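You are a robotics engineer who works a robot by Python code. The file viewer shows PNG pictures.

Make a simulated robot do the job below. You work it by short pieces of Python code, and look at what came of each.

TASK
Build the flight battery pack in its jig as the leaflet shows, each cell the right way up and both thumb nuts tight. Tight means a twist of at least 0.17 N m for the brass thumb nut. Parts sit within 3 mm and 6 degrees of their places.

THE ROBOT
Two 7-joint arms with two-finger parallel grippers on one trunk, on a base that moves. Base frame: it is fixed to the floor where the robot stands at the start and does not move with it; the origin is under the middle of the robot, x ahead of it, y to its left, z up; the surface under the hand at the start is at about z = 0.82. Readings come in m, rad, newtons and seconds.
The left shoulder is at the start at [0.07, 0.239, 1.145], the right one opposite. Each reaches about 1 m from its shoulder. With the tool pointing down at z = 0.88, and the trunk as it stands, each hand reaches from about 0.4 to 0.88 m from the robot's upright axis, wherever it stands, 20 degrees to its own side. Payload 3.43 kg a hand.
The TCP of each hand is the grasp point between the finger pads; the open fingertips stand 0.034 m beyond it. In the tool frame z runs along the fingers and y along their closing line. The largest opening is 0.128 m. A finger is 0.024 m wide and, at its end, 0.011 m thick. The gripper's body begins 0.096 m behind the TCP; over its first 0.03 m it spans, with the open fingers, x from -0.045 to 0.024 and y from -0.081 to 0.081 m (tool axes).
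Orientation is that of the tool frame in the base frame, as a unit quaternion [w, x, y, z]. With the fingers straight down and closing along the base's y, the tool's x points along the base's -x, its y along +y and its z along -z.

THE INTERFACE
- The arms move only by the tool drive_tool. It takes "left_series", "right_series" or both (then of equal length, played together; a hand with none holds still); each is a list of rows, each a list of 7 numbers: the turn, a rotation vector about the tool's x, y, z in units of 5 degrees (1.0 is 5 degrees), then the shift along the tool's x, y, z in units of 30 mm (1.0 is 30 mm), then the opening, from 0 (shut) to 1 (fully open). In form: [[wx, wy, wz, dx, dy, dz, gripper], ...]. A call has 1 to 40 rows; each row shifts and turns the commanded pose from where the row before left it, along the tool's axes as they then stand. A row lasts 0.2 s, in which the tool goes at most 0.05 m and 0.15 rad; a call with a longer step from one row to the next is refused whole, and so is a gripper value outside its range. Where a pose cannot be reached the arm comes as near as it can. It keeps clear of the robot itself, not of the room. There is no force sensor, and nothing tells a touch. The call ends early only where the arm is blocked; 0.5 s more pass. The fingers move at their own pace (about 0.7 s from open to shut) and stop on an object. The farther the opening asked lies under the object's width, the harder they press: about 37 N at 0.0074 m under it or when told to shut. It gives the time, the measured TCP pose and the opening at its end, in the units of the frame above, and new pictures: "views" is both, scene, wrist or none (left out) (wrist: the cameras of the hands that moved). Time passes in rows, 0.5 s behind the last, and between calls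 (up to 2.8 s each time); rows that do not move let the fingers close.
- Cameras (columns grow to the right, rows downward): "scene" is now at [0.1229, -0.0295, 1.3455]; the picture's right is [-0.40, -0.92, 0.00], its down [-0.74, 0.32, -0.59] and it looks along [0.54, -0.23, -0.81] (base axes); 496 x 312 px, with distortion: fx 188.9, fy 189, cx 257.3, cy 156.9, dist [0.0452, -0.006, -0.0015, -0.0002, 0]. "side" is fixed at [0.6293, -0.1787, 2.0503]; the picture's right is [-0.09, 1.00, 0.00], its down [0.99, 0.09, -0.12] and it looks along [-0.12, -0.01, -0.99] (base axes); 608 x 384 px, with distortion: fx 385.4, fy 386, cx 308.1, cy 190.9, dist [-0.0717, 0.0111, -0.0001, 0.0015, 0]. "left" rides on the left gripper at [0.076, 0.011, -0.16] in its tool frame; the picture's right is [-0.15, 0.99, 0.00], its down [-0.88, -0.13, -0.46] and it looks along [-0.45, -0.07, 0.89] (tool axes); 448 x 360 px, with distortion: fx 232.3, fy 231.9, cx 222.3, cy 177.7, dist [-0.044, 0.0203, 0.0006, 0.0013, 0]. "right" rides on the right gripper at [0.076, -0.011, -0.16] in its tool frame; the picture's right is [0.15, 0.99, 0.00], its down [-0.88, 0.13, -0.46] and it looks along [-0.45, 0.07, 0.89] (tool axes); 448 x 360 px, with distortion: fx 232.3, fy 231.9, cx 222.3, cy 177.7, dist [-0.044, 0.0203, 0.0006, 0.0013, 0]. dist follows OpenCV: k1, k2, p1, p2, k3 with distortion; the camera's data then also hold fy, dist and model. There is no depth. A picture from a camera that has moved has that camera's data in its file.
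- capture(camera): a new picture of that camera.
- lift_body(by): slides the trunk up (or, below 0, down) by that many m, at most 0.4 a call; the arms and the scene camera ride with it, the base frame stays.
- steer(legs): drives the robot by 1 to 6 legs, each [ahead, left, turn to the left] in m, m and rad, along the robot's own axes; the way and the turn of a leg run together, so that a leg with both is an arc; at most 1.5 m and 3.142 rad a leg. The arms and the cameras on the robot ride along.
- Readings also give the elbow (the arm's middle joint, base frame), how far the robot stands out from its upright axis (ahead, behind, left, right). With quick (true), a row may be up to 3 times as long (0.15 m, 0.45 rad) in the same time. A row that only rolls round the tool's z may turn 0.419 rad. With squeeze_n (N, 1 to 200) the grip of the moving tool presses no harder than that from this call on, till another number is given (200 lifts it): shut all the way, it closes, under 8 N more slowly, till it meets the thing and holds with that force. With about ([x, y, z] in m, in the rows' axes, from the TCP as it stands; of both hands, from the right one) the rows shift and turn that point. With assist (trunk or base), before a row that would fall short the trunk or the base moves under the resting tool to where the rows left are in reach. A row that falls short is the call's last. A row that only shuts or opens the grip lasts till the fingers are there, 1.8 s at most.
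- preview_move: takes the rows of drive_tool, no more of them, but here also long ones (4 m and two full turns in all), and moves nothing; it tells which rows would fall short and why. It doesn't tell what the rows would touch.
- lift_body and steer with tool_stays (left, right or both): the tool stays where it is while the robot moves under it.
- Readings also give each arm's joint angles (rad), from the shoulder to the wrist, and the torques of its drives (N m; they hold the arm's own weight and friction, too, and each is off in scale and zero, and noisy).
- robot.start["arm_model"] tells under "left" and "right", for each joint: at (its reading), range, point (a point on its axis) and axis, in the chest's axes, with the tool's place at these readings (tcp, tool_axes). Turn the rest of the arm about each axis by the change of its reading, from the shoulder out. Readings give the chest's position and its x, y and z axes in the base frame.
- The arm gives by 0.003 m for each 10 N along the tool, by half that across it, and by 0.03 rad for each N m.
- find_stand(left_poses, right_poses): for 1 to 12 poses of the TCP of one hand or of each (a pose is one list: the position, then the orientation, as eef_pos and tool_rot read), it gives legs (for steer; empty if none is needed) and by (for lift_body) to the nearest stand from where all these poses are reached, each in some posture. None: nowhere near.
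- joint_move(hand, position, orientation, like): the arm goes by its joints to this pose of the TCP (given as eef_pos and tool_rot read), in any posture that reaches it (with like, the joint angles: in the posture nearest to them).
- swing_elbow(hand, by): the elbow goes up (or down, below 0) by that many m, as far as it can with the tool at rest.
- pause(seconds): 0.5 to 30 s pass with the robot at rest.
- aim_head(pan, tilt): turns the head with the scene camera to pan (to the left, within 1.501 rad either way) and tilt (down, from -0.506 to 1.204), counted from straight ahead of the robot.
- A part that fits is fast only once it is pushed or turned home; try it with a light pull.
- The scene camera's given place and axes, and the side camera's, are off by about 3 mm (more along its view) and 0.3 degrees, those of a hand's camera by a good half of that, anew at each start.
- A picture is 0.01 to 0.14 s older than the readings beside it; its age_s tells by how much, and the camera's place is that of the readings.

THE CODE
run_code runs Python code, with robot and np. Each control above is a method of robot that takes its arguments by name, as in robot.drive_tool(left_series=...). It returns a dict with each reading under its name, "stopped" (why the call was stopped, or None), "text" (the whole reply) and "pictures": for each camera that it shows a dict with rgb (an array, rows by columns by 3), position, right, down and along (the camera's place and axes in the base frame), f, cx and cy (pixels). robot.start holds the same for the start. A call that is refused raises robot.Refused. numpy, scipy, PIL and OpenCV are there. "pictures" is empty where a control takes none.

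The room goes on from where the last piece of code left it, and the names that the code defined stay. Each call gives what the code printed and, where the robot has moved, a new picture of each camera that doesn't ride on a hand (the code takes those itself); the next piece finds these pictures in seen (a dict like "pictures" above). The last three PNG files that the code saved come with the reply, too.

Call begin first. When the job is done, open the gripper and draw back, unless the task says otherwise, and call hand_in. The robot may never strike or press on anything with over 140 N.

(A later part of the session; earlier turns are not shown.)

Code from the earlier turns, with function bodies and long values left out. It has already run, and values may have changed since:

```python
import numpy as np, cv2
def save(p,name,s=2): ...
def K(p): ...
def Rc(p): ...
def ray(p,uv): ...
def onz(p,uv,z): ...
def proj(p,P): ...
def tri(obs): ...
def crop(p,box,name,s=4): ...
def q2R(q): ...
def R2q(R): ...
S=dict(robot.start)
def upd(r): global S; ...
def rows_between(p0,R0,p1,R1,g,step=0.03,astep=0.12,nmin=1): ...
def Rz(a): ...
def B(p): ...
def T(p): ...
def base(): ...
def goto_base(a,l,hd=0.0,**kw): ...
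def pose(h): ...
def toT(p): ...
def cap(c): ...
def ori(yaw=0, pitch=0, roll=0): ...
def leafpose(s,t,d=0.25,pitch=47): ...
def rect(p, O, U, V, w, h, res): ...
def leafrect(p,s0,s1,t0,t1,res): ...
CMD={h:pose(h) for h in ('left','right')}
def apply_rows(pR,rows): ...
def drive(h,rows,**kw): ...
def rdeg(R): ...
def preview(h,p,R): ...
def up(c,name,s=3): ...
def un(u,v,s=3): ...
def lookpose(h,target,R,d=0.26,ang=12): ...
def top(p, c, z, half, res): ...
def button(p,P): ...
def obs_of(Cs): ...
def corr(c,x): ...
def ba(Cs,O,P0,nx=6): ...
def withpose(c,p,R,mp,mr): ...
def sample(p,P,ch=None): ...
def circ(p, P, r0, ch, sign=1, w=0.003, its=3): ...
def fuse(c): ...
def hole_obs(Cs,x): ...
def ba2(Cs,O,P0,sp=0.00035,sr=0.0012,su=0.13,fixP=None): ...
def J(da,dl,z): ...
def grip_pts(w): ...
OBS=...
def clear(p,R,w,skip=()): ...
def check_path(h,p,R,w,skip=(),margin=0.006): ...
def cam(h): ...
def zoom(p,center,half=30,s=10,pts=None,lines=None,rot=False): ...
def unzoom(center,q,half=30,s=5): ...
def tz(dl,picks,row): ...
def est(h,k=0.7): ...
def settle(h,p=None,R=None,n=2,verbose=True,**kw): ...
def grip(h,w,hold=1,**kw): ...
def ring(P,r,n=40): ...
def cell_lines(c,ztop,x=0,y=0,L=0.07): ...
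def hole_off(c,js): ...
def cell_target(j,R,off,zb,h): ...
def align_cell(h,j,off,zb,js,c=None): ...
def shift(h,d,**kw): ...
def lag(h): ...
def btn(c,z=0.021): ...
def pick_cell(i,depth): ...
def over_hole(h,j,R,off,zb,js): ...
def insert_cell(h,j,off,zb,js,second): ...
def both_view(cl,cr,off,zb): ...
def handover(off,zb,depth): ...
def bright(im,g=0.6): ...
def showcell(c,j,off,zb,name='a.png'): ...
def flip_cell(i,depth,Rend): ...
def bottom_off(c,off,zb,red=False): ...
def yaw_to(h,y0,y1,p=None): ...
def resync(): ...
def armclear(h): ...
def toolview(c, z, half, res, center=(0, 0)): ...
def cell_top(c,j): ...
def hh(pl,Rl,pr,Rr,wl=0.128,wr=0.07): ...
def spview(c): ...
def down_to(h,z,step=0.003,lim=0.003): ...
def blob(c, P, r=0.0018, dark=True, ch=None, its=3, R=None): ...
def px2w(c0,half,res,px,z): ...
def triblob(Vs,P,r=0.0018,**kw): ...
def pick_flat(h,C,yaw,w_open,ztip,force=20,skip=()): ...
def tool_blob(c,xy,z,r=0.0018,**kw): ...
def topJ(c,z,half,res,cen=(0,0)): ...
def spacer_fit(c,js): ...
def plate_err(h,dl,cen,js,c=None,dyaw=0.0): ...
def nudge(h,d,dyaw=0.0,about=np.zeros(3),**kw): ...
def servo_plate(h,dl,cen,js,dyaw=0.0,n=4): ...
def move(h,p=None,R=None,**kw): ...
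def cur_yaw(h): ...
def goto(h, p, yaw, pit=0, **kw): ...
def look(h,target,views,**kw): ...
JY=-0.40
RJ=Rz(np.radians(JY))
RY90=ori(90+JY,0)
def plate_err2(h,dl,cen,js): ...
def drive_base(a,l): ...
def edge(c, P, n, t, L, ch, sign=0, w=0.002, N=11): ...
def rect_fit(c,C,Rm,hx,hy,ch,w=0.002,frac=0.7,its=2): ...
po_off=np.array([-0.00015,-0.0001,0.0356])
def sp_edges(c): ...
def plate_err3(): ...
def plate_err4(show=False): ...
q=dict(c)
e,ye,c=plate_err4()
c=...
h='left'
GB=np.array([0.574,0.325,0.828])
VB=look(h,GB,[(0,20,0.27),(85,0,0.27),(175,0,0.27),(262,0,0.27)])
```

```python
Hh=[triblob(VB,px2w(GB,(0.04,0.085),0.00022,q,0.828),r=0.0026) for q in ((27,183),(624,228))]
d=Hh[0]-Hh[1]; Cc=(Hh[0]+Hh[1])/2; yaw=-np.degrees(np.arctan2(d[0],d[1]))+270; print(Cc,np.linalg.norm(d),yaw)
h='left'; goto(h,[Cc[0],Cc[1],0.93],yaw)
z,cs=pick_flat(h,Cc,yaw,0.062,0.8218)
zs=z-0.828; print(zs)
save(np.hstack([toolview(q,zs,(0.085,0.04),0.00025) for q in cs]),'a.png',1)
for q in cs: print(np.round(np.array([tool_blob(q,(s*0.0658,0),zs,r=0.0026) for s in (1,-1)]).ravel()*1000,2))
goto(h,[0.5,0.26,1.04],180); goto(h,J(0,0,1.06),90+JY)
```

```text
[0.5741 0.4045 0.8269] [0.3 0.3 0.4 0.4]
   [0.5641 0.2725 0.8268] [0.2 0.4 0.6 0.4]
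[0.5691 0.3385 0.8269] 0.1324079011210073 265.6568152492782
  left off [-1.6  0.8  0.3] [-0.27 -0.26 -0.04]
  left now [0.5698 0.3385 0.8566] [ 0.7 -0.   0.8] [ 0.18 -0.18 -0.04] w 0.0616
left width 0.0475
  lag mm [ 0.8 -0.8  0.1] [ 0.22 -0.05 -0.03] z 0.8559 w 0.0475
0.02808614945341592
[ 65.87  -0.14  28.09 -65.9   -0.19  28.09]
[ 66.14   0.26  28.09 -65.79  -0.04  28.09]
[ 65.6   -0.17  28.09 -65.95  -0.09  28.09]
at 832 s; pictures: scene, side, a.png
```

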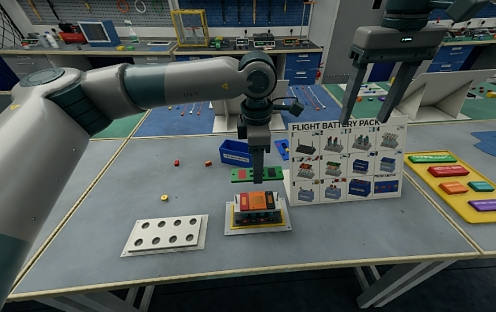

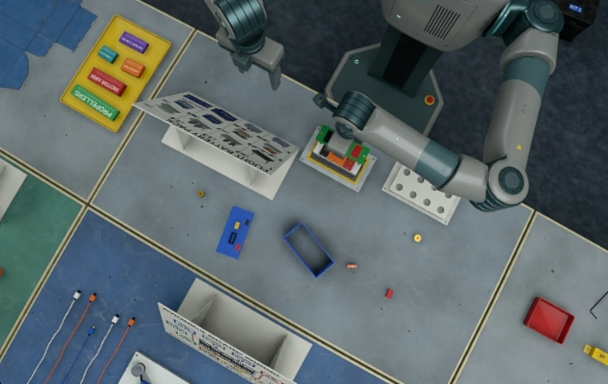

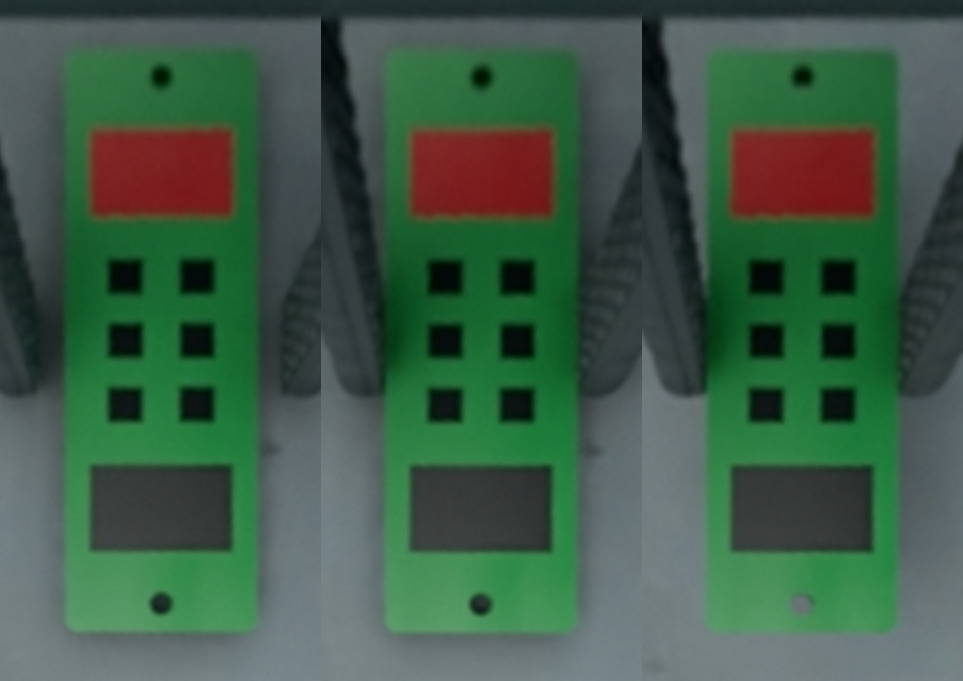

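```python
h='left'; go=np.array([0.0,-0.0001,0.036]); pr=J(0,0,0.9455)-RY90@go
move(h,pr+[0,0,0.03],RY90,quiet=True)
c=settle(h,pr,RY90,skip=('studL','studR'),step=0.01,n=2)
def holeview(c,hx,hy,zt,tipz,r=0.00265):
    zt2=c['tcp'][2]-tipz
    Pc=c['tcp']+c['Rt']@[hx,hy,zt]; q=dict(c); q['rgb']=bright(c['rgb'],0.7)
    return zoom(q,proj(c,Pc),8,30,pts=[c['tcp']+c['Rt']@[hx,hy,zt2]],lines=[c['tcp']+ring([hx,hy,zt],r)@c['Rt'].T])
save(np.hstack([holeview(c,0.0658,-0.0001,0.0283,0.943),zoom(c,(222,120),120,2)]),'a.png',1)
```

```text
left off [ 2.  -1.8 -0. ] [ 0.28  0.02 -0.08]
  left off [-0.4 -0.7  0.7] [ 0.19  0.07 -0.09]
  left now [0.3805 0.054  0.982 ] [-1.3 -0.7  0.5] [-0.23  0.27  0.45] w 0.0475
at 837 s; pictures: scene, side, a.png
```

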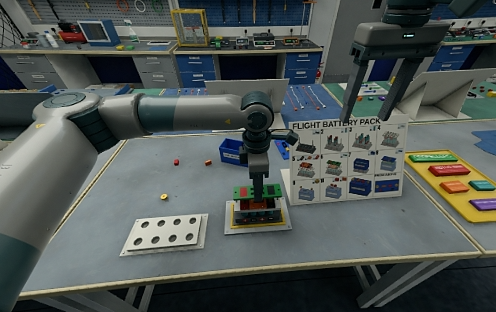

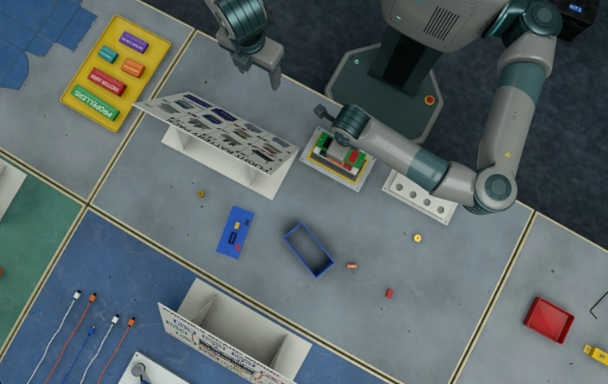

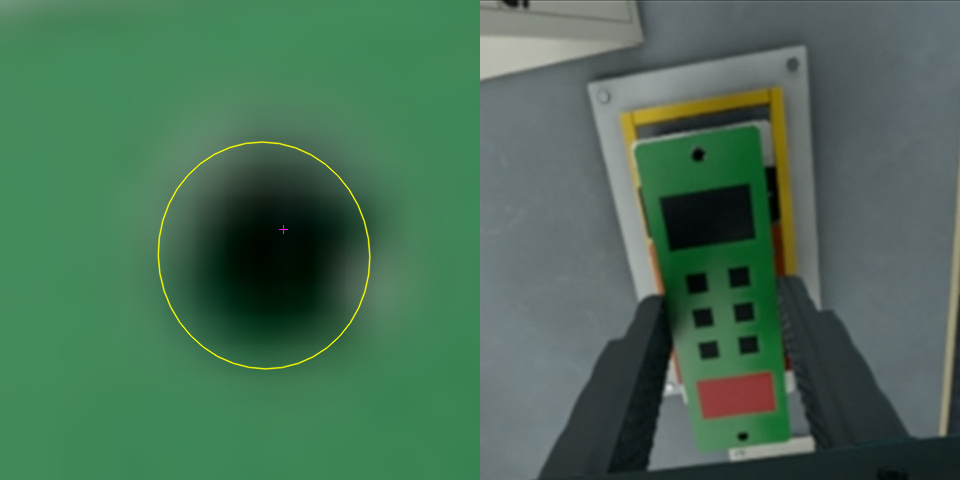

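```python
def board_err(h,go):
    c=cam(h); im=c['rgb'].astype(np.float32); ea,el=RJ[:,0],RJ[:,1]
    e3=edge(c,J(-0.005,-0.074,0.900),el,ea,0.02,im[...,2],sign=1,N=15,w=0.002)
    e2=edge(c,J(-0.033,-0.064,0.906),ea,el,0.006,im[...,2],sign=1,w=0.0025)
    eo=edge(c,J(-0.033,-0.005,0.9143),ea,el,0.018,im[...,1],sign=-1,w=0.0025)
    d=np.array([e2[0],e3[0]]); e=J(0,0,0.906)+np.r_[d,0]-(c['tcp']+c['Rt']@go)
    y=JY-np.degrees(np.arctan2(-c['Rt'][1,0],-c['Rt'][0,0])); y=(y+45)%90-45
    print('  d',np.round(d*1000,2),'orange',round(eo[0]*1000,2),'slopes',np.round(np.degrees([e3[1],-eo[1]]),2),'need',np.round(e*1000,2),'yaw',round(y,2)); return e,y,c
h='left'
for i in range(4):
    e,ye,c=board_err(h,go)
    if np.linalg.norm(e[:2])<0.0003 and abs(ye)<0.15: break
    nudge(h,[0.8*e[0],0.8*e[1],0],0.6*ye)
e,ye,c=board_err(h,go)
q=dict(c); q['rgb']=bright(c['rgb'],0.8)
save(np.hstack([holeview(c,0.0658,-0.0001,0.0283,0.943),zoom(q,(230,105),60,4,lines=[[J(-0.033,0.03,0.9143),J(-0.033,-0.055,0.9143)],[J(-0.033,-0.055,0.906),J(-0.033,-0.074,0.906),J(0.033,-0.074,0.906)]])]),'a.png',2)
```

```text
d [-0.8  -0.98] orange -0.74 slopes [ 0.13 -0.8 ] need [  0.66  -0.11 -40.02] yaw -0.45
  d [-0.48 -0.47] orange -0.15 slopes [-0.11 -0.94] need [  0.22  -0.15 -40.66] yaw 0.11
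  d [-0.45 -0.47] orange -0.41 slopes [-0.1   0.21] need [  0.25  -0.15 -40.66] yaw 0.11
at 837 s; pictures: scene, side, a.png
```

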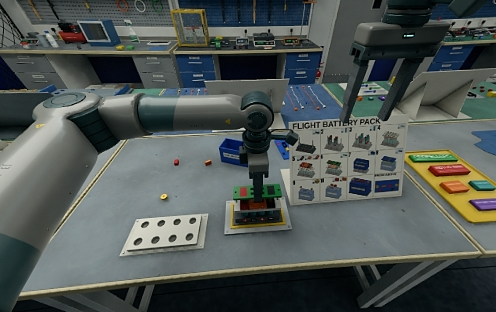

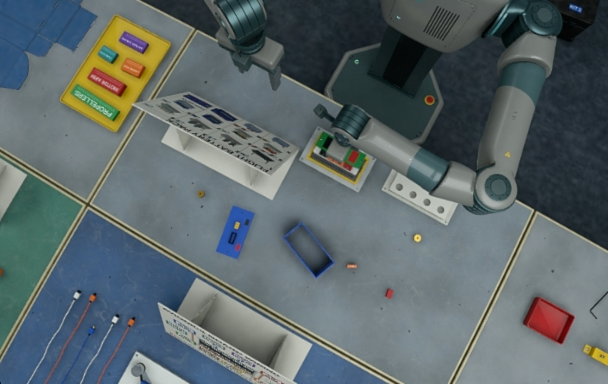

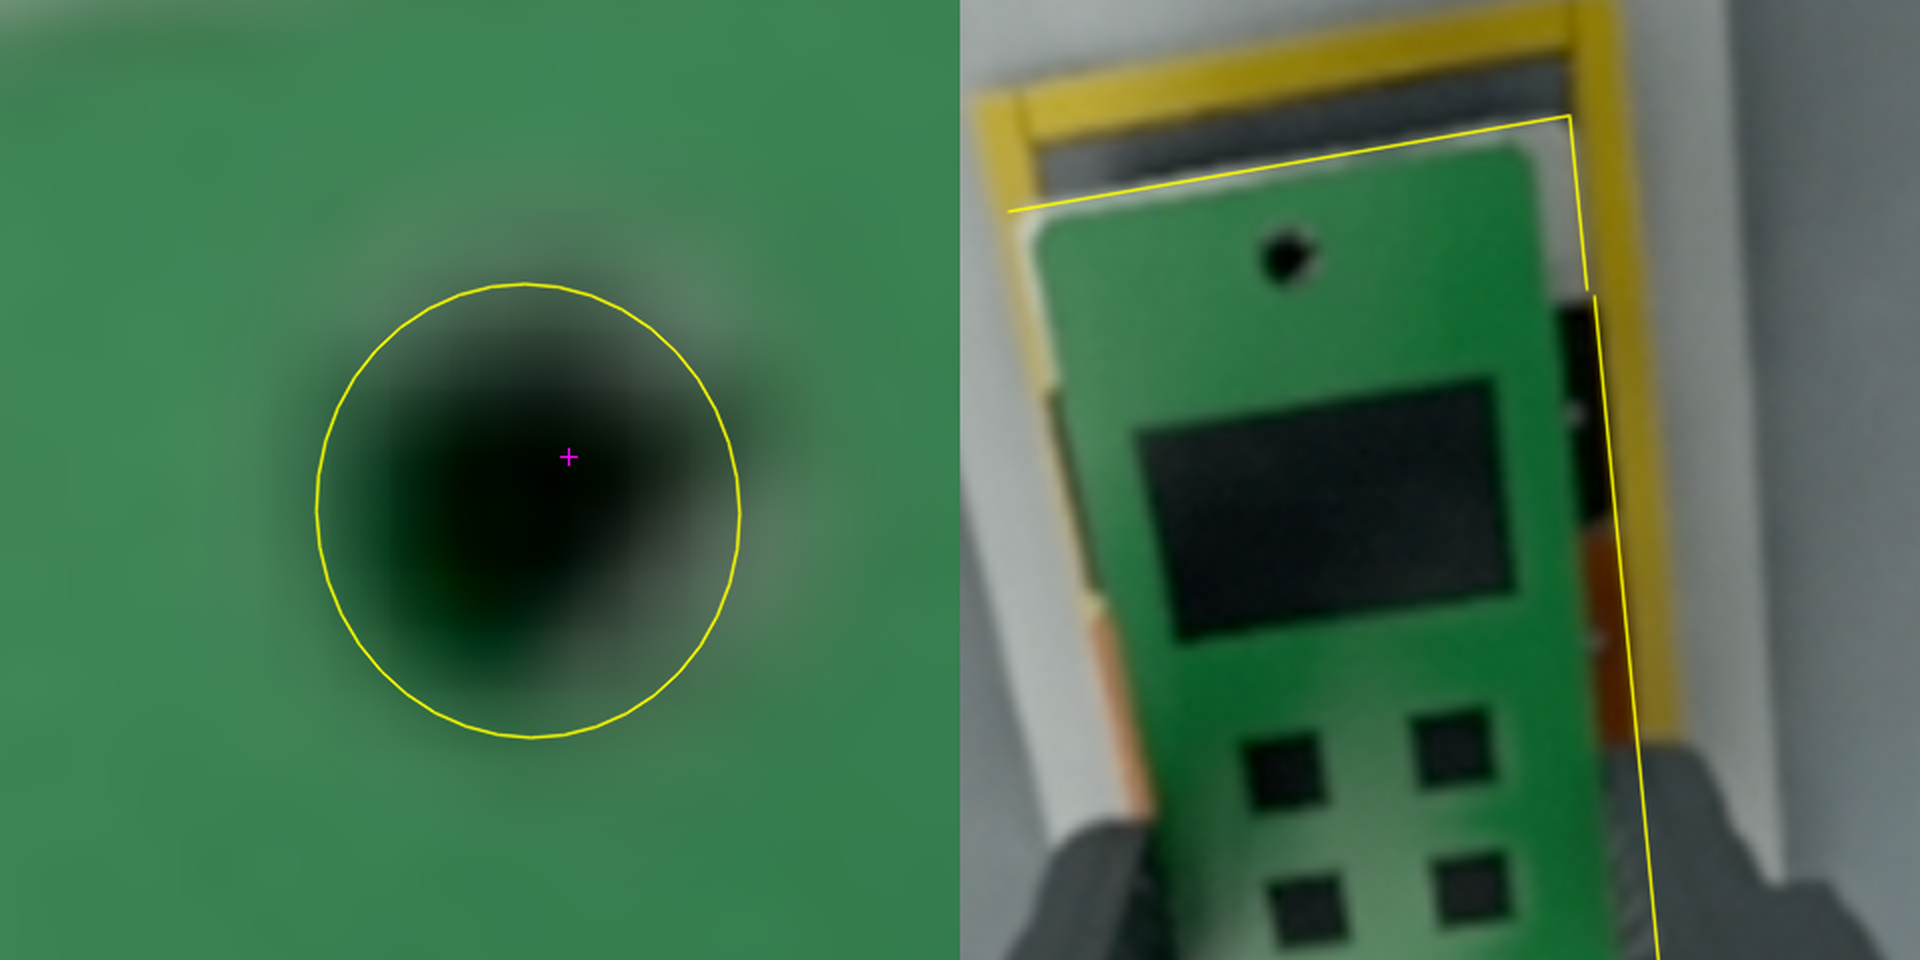

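```python
h='left'
shift(h,[0.0003,-0.0002,-0.001]); e,ye,c=board_err(h,go)
if np.linalg.norm(e[:2])>0.0006: shift(h,[0.6*e[0],0.6*e[1],0]); e,ye,c=board_err(h,go)
for z in (0.975,0.970,0.958,0.951,0.948,0.945):
    c,ok=down_to(h,z,step=0.002,lim=0.0033)
    if not ok: break
save(np.hstack([toolview(c,0.0283,(0.085,0.05),0.00025),cv2.resize(zoom(c,(222,120),120,3),(681,681))]),'a.png',1)
```

```text
d [-0.58 -1.69] orange 0.04 slopes [ 0.01 -1.91] need [ -0.66   0.27 -38.93] yaw 0.09
  d [ 0.65 -1.03] orange 0.52 slopes [-0.09  1.1 ] need [  0.09  -0.32 -38.87] yaw 0.08
  lag mm [-1.1 -0.3 -0.1] [-0.05  0.33  0.29] z 0.9749 w 0.0475
  lag mm [-0.  -0.3  0.5] [-0.15  0.32  0.22] z 0.9705 w 0.0475
  lag mm [-0.8 -0.6  0.6] [-0.1  -0.08  0.35] z 0.9586 w 0.0475
  lag mm [-0.4  0.5 -0.5] [-0.09 -0.02  0.32] z 0.9505 w 0.0475
  lag mm [-0.5  0.5  1.5] [-0.14  0.04  0.33] z 0.9495 w 0.0475
  lag mm [-0.5  0.4  4.4] [-0.2   0.14  0.34] z 0.9494 w 0.0475
at 845 s; pictures: scene, side, a.png
```

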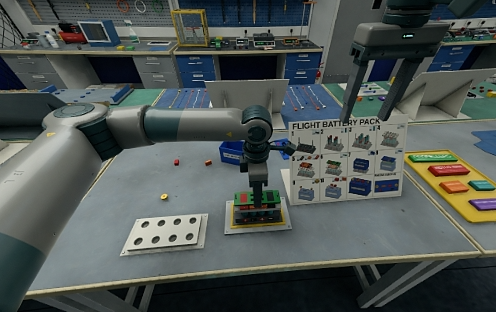

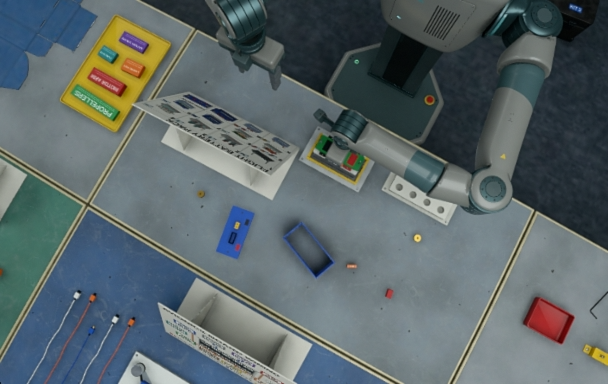

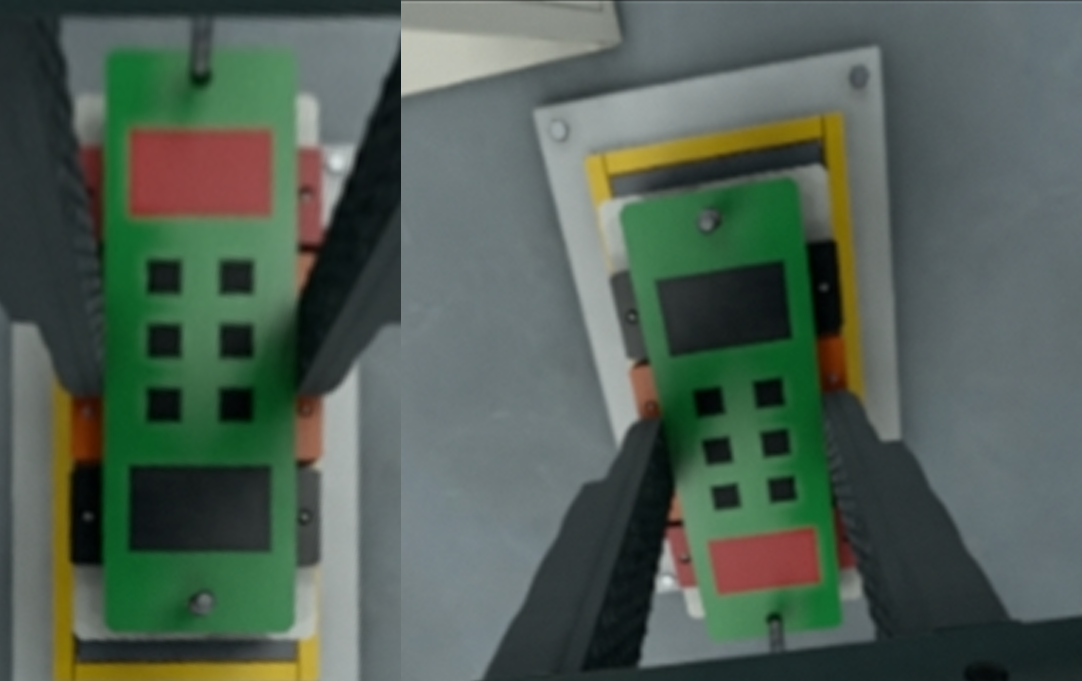

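```python
h='left'
shift(h,[0,0,0.003]); grip(h,0.06); shift(h,[0,0,0.08],step=0.012); grip(h,0.128)
OBS['spacer']=([0.348,-0.02,0.82],[0.415,0.13,0.922])
goto(h,[0.45,0.2,1.08],60)
drive_base(-0.01,0.05)
SL=np.array([0.672,0.095,0.91])
VB=look(h,SL,[(0,30,0.27),(-30,0,0.26),(60,0,0.27),(150,0,0.27),(240,0,0.27)]); print(S['left_joint angles'])
save(np.vstack([np.hstack([bright(top(q,SL,0.912,(0.09,0.1),0.0004),0.8) for q in (VB+VB[:1])[i:i+3]]) for i in (0,3)]),'a.png',1); up(VB[0],'b.png')
```

```text
left width 0.0595
left width 0.1275
base [-0.0125  0.0498  0.165 ]
[1.791, 0.265, -1.759, 1.415, -1.346, 1.475, 2.169]
at 867 s; pictures: scene, side, a.png, b.png
```

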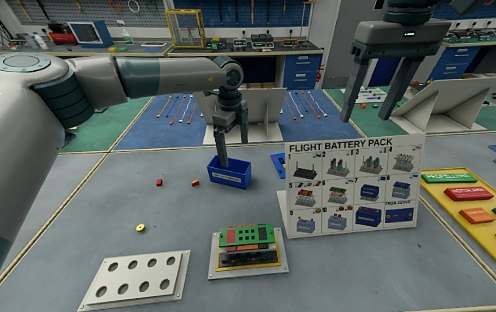

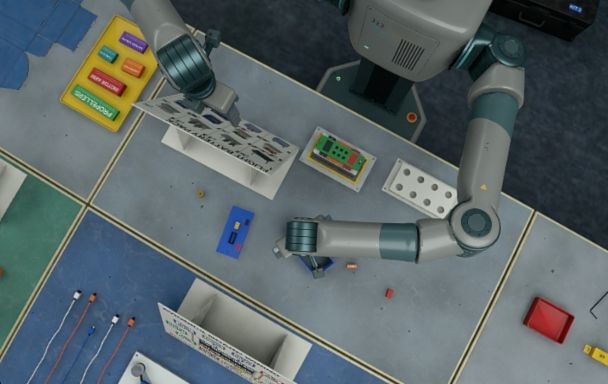

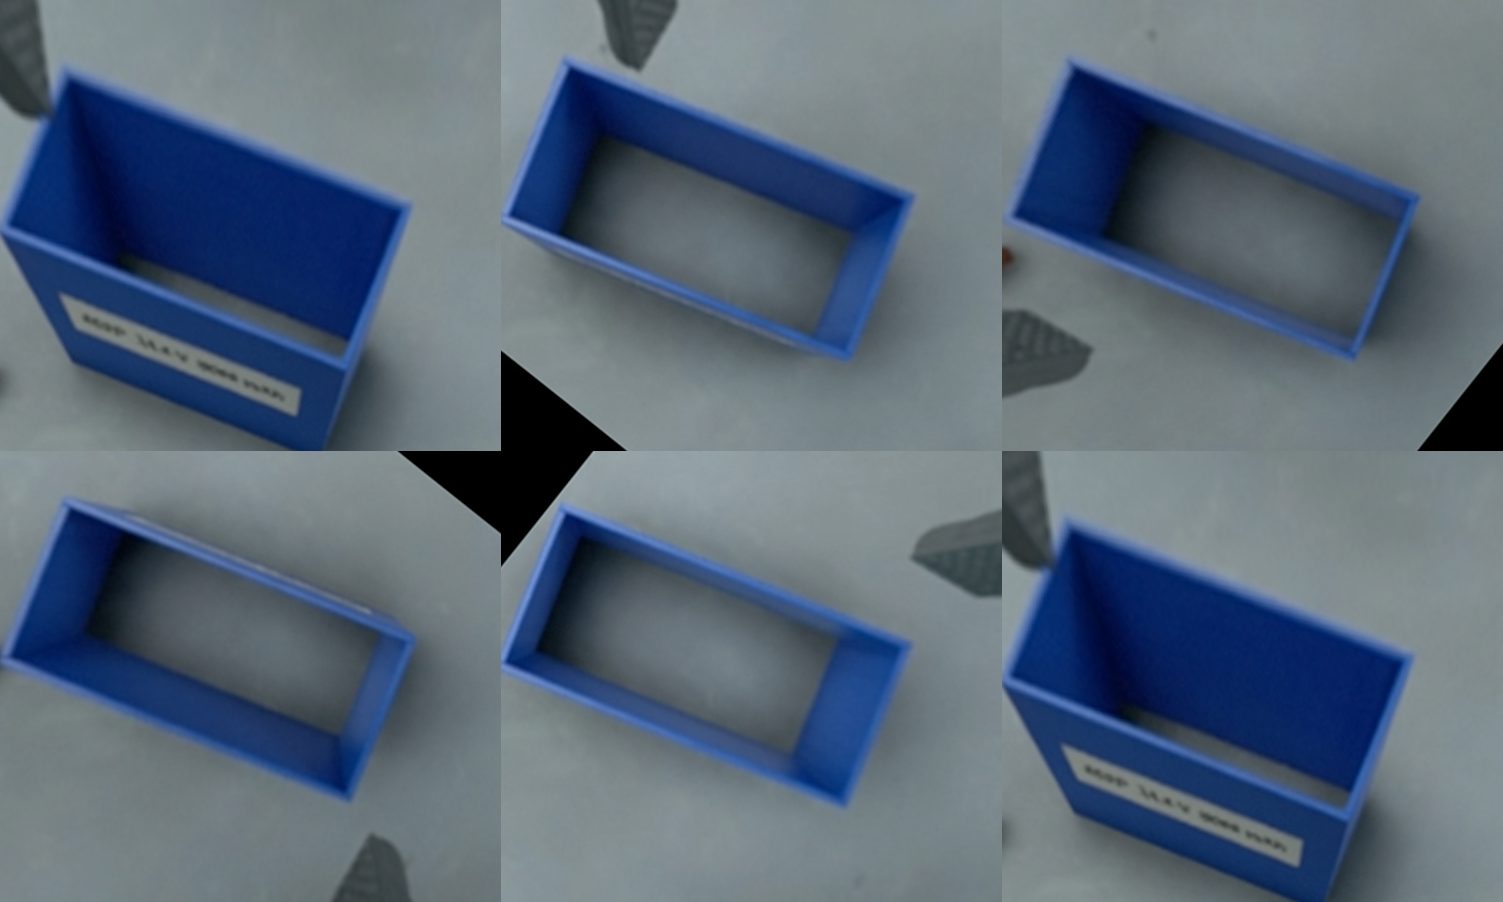

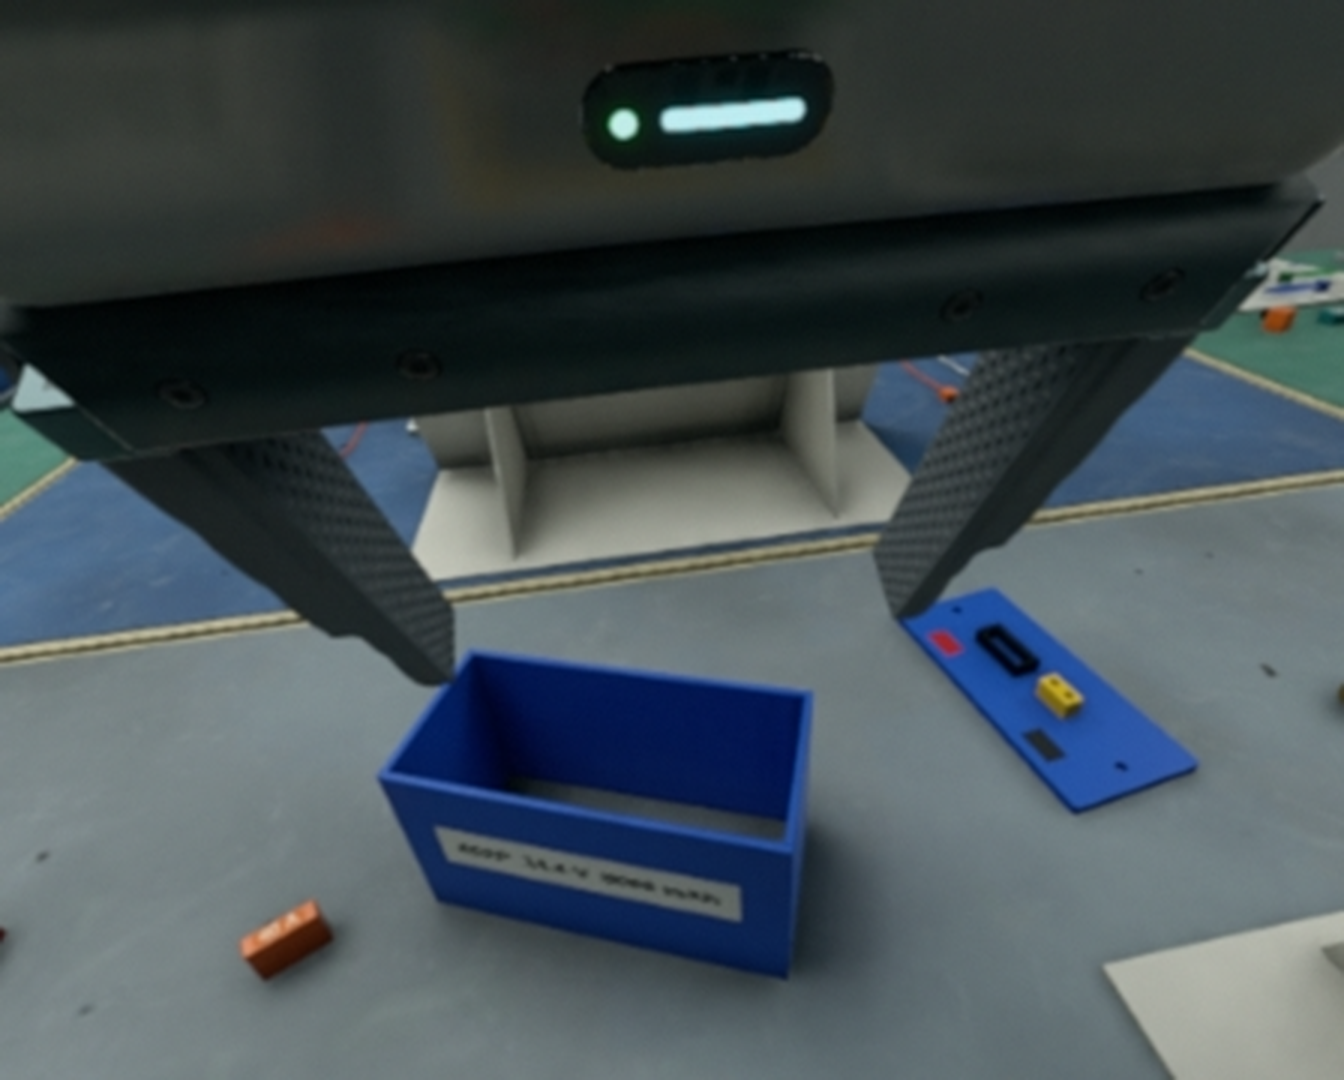

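```python
pk=[[(64,68),(411,204),(347,366),(2,231)],[(64,57),(414,195),(349,359),(1,222)],[(68,57),(418,195),(354,359),(4,220)],[(65,46),(416,184),(350,349),(2,210)],[(61,54),(412,192),(347,356),(-1,218)]]
Cn=[]
for j in range(4):
    X,e=tri([(q,proj(q,px2w(SL,(0.09,0.1),0.0004,pk[k][j],0.912))) for k,q in enumerate(VB)]); Cn.append(X); print(X,np.round(np.array(e)*1000,1))
Cn=np.array(Cn); Cc=Cn.mean(0); d=(Cn[0]+Cn[3]-Cn[1]-Cn[2])/2; yaw=-np.degrees(np.arctan2(d[0],d[1]))+90
print(Cc,np.linalg.norm(d),np.linalg.norm(Cn[0]+Cn[1]-Cn[2]-Cn[3])/2,yaw)
h='left'; goto(h,[Cc[0],Cc[1],0.99],yaw); OBS.pop('sleeve')
Rg=ori(yaw,0)
move(h,[Cc[0],Cc[1],Cc[2]+0.045],Rg,g=0.095/0.128,quiet=True)
settle(h,[Cc[0],Cc[1],Cc[2]+0.042],Rg,n=2)
c0=settle(h,[Cc[0],Cc[1],Cc[2]+0.012],Rg,n=1,step=0.008)
grip(h,0,hold=3,squeeze_n=20); c1=lag(h); z=(c0['tcp'][2]+c1['tcp'][2]+CMD[h][0][2])/3
shift(h,[0,0,0.012],step=0.004); shift(h,[0,0,0.06]); c2=cam(h)
zt=z-Cc[2]; zb=z-0.82; print(zt,zb)
save(np.hstack([bright(toolview(c2,zz,(0.095,0.05),0.00025),0.7) for zz in (zt,zb)]+[bright(toolview(c1,zb,(0.095,0.05),0.00025),0.7)]),'a.png',1)
```

```text
[0.7425 0.1713 0.9051] [0.7 0.6 0.8 1.7 1. ]
[0.6858 0.0277 0.9057] [1.  0.6 0.9 1.8 1. ]
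[0.6186 0.0543 0.9062] [0.9 0.6 1.1 1.5 0.8]
[0.6751 0.1971 0.9053] [0.5 0.8 0.4 1.8 1. ]
[0.6805 0.1126 0.9056] 0.15398359911002957 0.07222030883424603 68.43589137893657
  left off [-1.8 -1.3 -0.5] [ 0.06  0.01 -0.08]
  left off [ 0.2 -0.   0.7] [ 0.08 -0.01 -0.1 ]
  left now [0.6809 0.1128 0.9484] [0.4 0.2 0.8] [ 0.13 -0.06 -0.09] w 0.0948
  left off [0.2 1.1 0.9] [ 0.06 -0.05 -0.07]
  left now [0.6807 0.1126 0.9162] [ 0.1 -0.  -1.4] [ 0.06 -0.04 -0.05] w 0.0948
left width 0.0729
  lag mm [ 0.3  0.5 -0.5] [ 0.   -0.16  0.24] z 0.9171 w 0.0729
0.011371637902293896 0.09694374705499698
at 881 s; pictures: scene, side, a.png
```

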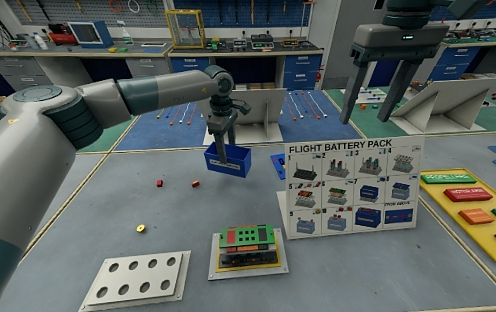

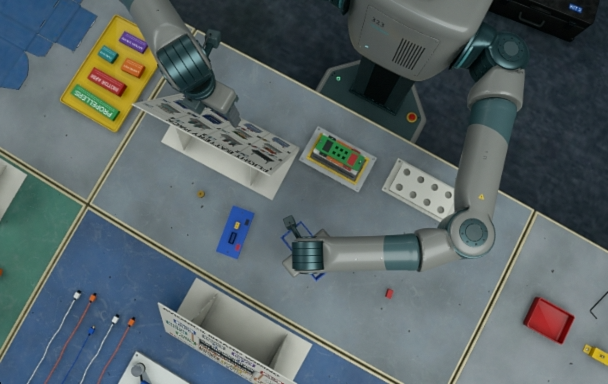

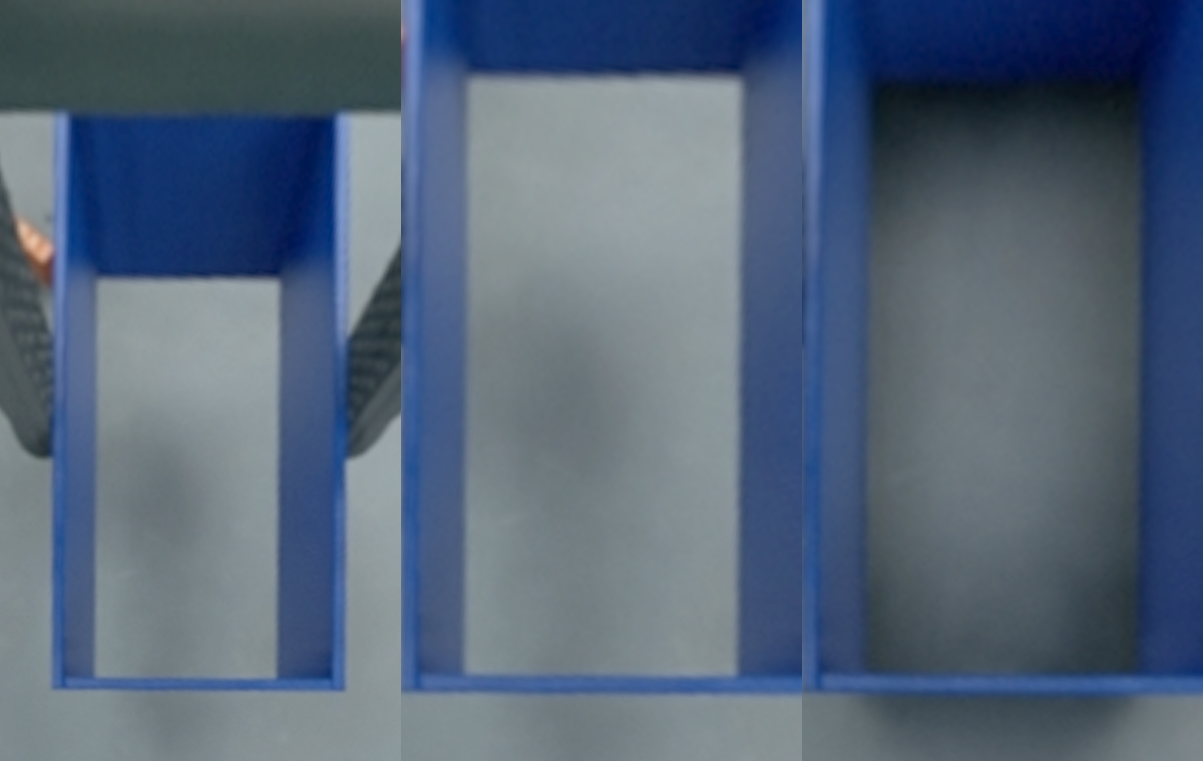

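```python
def blue(c): im=c['rgb'].astype(np.float32); return im[...,2]-im[...,0]
C,hx,hy,t=rect_fit(c2,c2['tcp']+c2['Rt']@[-0.001,-0.0008,zb],c2['Rt'],0.0753,0.0342,c2['rgb'][...,0].astype(np.float32),w=0.003,frac=0.8,its=3)
so=c2['Rt'].T@(C-c2['tcp']); print(so,hx,hy,t); sdy=-t   # sleeve's yaw relative to the tool, seen from above
h='left'; goto(h,[0.58,0.15,1.12],90)
drive_base(-0.17,0.09)
Rs=ori(90+JY-sdy,0); pr=J(0,0,0.926)-Rs@so
goto(h,pr+[0,0,0.09],90+JY-sdy)
settle(h,pr+[0,0,0.03],Rs,n=2)
c=settle(h,pr,Rs,n=1,step=0.006)
def sleeve_view(c,z=0.914):
    im=bright(topJ(c,z,(0.045,0.09),0.00015),0.7)
    return im
im=sleeve_view(c,0.906)
save(np.vstack([im,sleeve_view(c,0.9143)]),'a.png',1)
```

```text
[-0.001  -0.0003  0.0969] 0.07482832189730887 0.034112155787011614 0.36783315591205884
base [-0.1718  0.0926  0.2223]
  left off [0.6 0.1 0.1] [ 0.13 -0.05  0.22]
  left off [ 0.2 -0.1 -0.4] [ 0.05  0.02 -0.31]
  left now [0.3815 0.0525 1.0532] [-0.  -1.2  0.2] [ 0.02  0.12 -0.3 ] w 0.0729
  left off [-0.9 -0.7  1.5] [ 0.11  0.03 -0.31]
  left now [0.3823 0.0535 1.0225] [ 0.7 -0.2 -0.4] [-0.3   0.09  0.16] w 0.0729
at 891 s; pictures: scene, side, a.png
```

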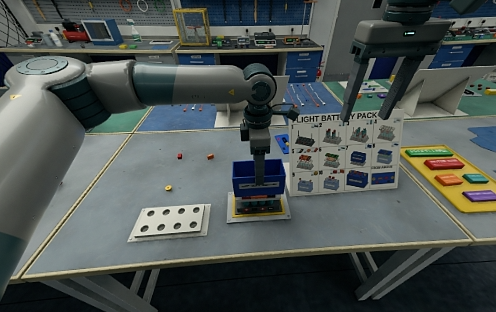

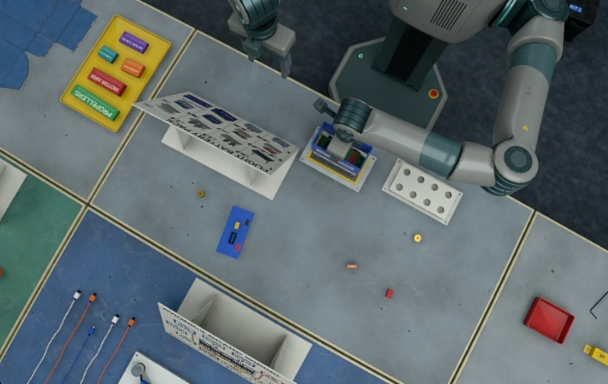

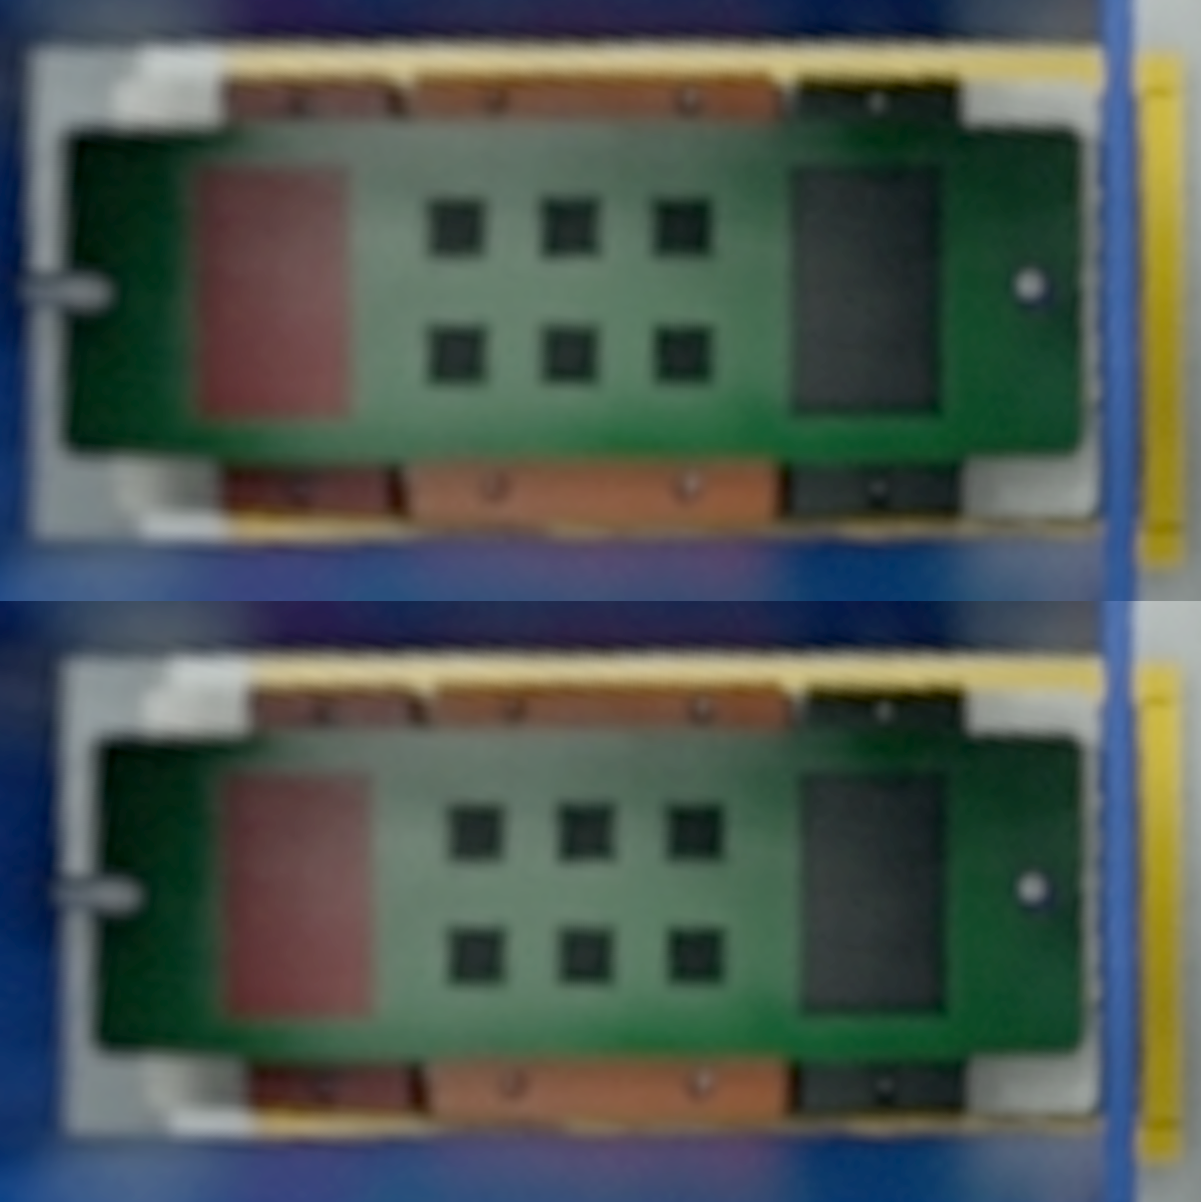

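```python
h='left'
nudge(h,[-0.0004,0,-0.001],0.1)
for z in (0.917,0.910,0.902,0.892):
    c,ok=down_to(h,z+so[2],step=0.002,lim=0.0028)
    if not ok: break
save(np.vstack([sleeve_view(c,0.9143)]),'a.png',1)
```

```text
lag mm [-0.1 -0.2 -0.3] [-0.36  0.14  0.15] z 1.0137 w 0.0729
  lag mm [ 0.5  1.2 -0.4] [-0.3   0.16  0.12] z 1.0065 w 0.0729
  lag mm [-0.   0.6 -0.6] [-0.35  0.08  0.11] z 0.9984 w 0.0729
  lag mm [ 0.1 -0.2 -0.4] [-0.35  0.05  0.12] z 0.9886 w 0.0729
at 897 s; pictures: scene, side, a.png
```

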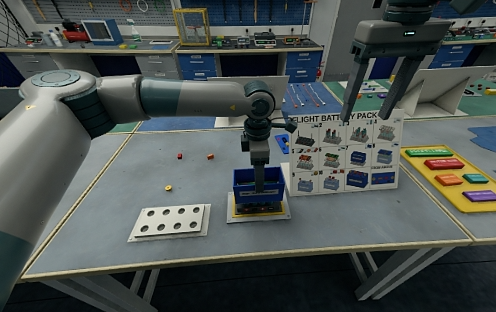

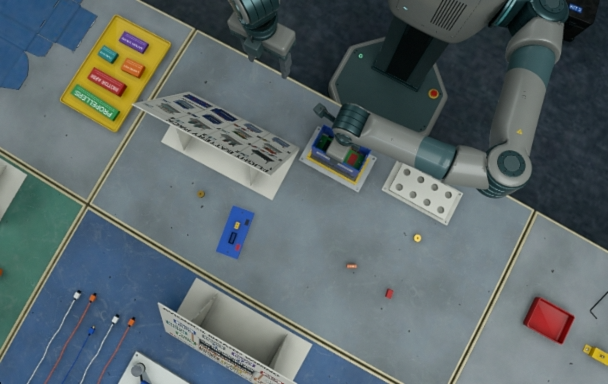

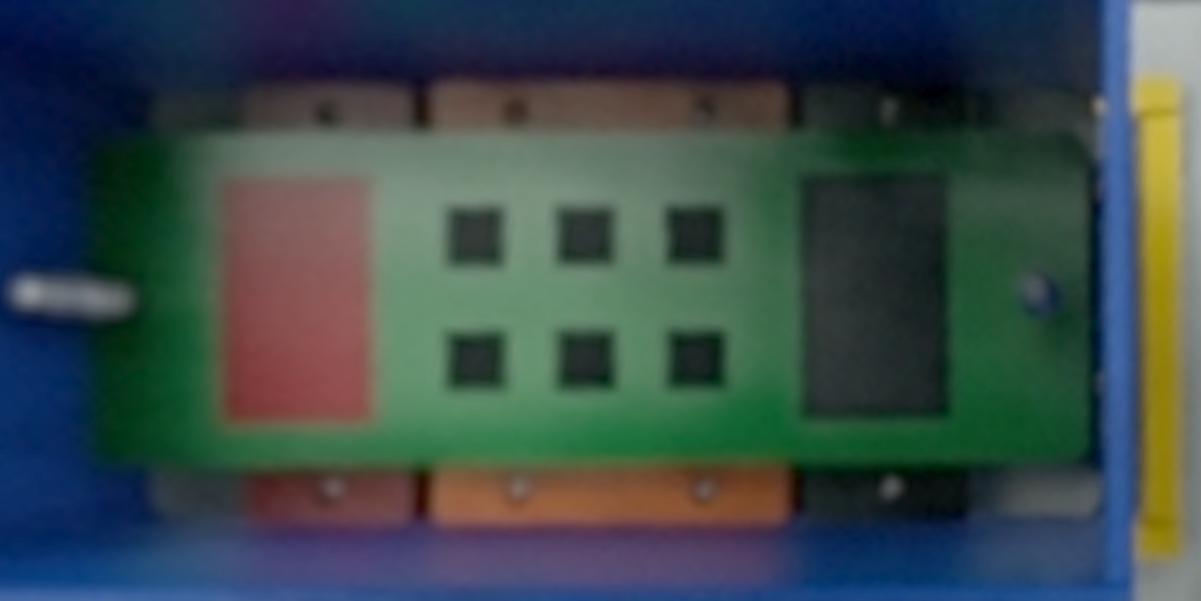

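```python
h='left'
for z in (0.875,0.862,0.855,0.848,0.841,0.837,0.834,0.831,0.828):
    c,ok=down_to(h,z+so[2],step=0.003,lim=0.0028)
    if not ok: break
print('bottom at',c['tcp'][2]-so[2],'top',c['tcp'][2]-zt)
save(np.vstack([sleeve_view(c,0.921)]),'a.png',1)
```

```text
lag mm [-0.7 -0.2 -1.3] [-0.31  0.05  0.13] z 0.9706 w 0.0729
  lag mm [0.1 0.3 0. ] [-0.32  0.15  0.09] z 0.959 w 0.0729
  lag mm [-0.4  0.1 -0.6] [-0.15 -0.04  0.1 ] z 0.9513 w 0.0729
  lag mm [-1.1  0.1 -0.2] [-0.21 -0.28  0.03] z 0.9448 w 0.0729
  lag mm [-1.3  0.2  0.9] [ 0.07 -0.3   0.13] z 0.9389 w 0.0729
  lag mm [-1.3  0.4  0.6] [-0.21 -0.18  0.11] z 0.9345 w 0.0729
  lag mm [-1.7 -0.6  2.7] [-0.07 -0.14  0.13] z 0.9337 w 0.0729
  lag mm [-0.9 -0.7  5.2] [-0.06  0.05  0.13] z 0.9331 w 0.0729
bottom at 0.8361624207945769 top 0.92173452994728
at 906 s; pictures: scene, side, a.png
```

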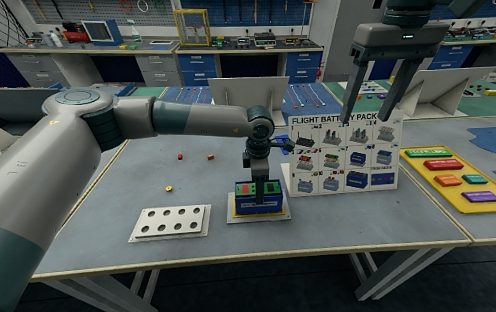

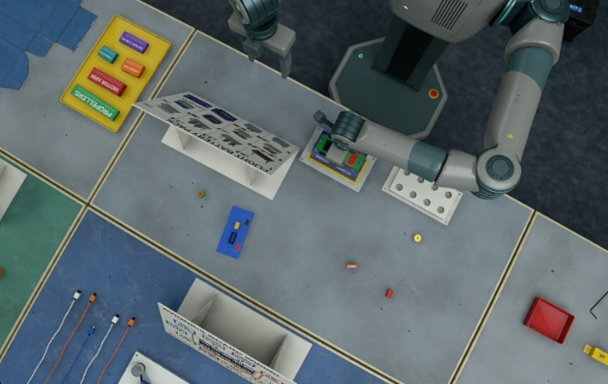

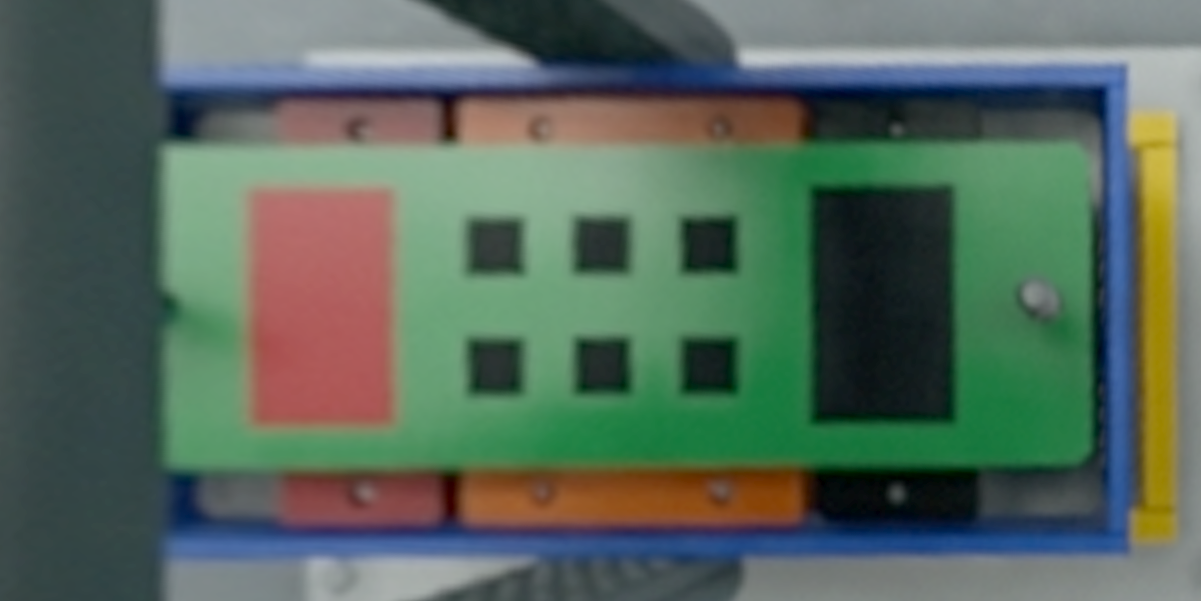

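```python
h='left'
shift(h,[0,0,0.004]); grip(h,0.09); shift(h,[0,0,0.08],step=0.012); grip(h,0.128)
OBS['spacer']=([0.345,-0.023,0.82],[0.419,0.132,0.922])
goto(h,[0.36,0.33,1.1],10)
upd(robot.lift_body(by=0.08)); resync()
drive_base(-0.1,-0.14); drive_base(0.02,-0.14)
LD=np.array([0.742,-0.135,0.826])
goto(h,[0.72,0.02,1.15],0); goto(h,[0.76,-0.10,1.05],0); armclear(h)
goto(h,[0.76,-0.12,0.96],0); armclear(h); print(S['left_joint angles'])
VB=[]
for v in [(0,0,0.26),(0,15,0.26),(-45,15,0.26),(80,0,0.26),(170,0,0.26)]:
    VB+=look(h,LD,[v]); armclear(h)
save(np.hstack([bright(top(q,LD,0.826,(0.09,0.055),0.0003),0.8) for q in VB]),'a.png',1); up(VB[2],'b.png')
```

```text
left width 0.0902
left width 0.1279
base [-0.1009 -0.1408  0.165 ]
base [ 0.0237 -0.1383  0.2223]
  elbow [0.5204 0.1437 1.2841] wrist [ 0.758  -0.1017  1.2854] axis to leaflet 0.22
  elbow [0.5203 0.1207 1.2319] wrist [ 0.7589 -0.1223  1.1957] axis to leaflet 0.156
[1.48, 0.119, -1.613, 1.011, -1.621, 1.475, -2.246]
  elbow [0.5183 0.0846 1.2083] wrist [ 0.7634 -0.1479  1.1579] axis to leaflet 0.121
  elbow [0.5145 0.1465 1.2186] wrist [ 0.6786 -0.1468  1.1514] axis to leaflet 0.102
  elbow [0.5082 0.1875 1.217 ] wrist [ 0.6866 -0.0992  1.1506] axis to leaflet 0.116
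  elbow [0.516  0.1215 1.2127] wrist [ 0.7571 -0.1153  1.1575] axis to leaflet 0.136
  elbow [0.5143 0.1455 1.216 ] wrist [ 0.721  -0.1222  1.1565] axis to leaflet 0.126
at 939 s; pictures: scene, side, a.png, b.png
```

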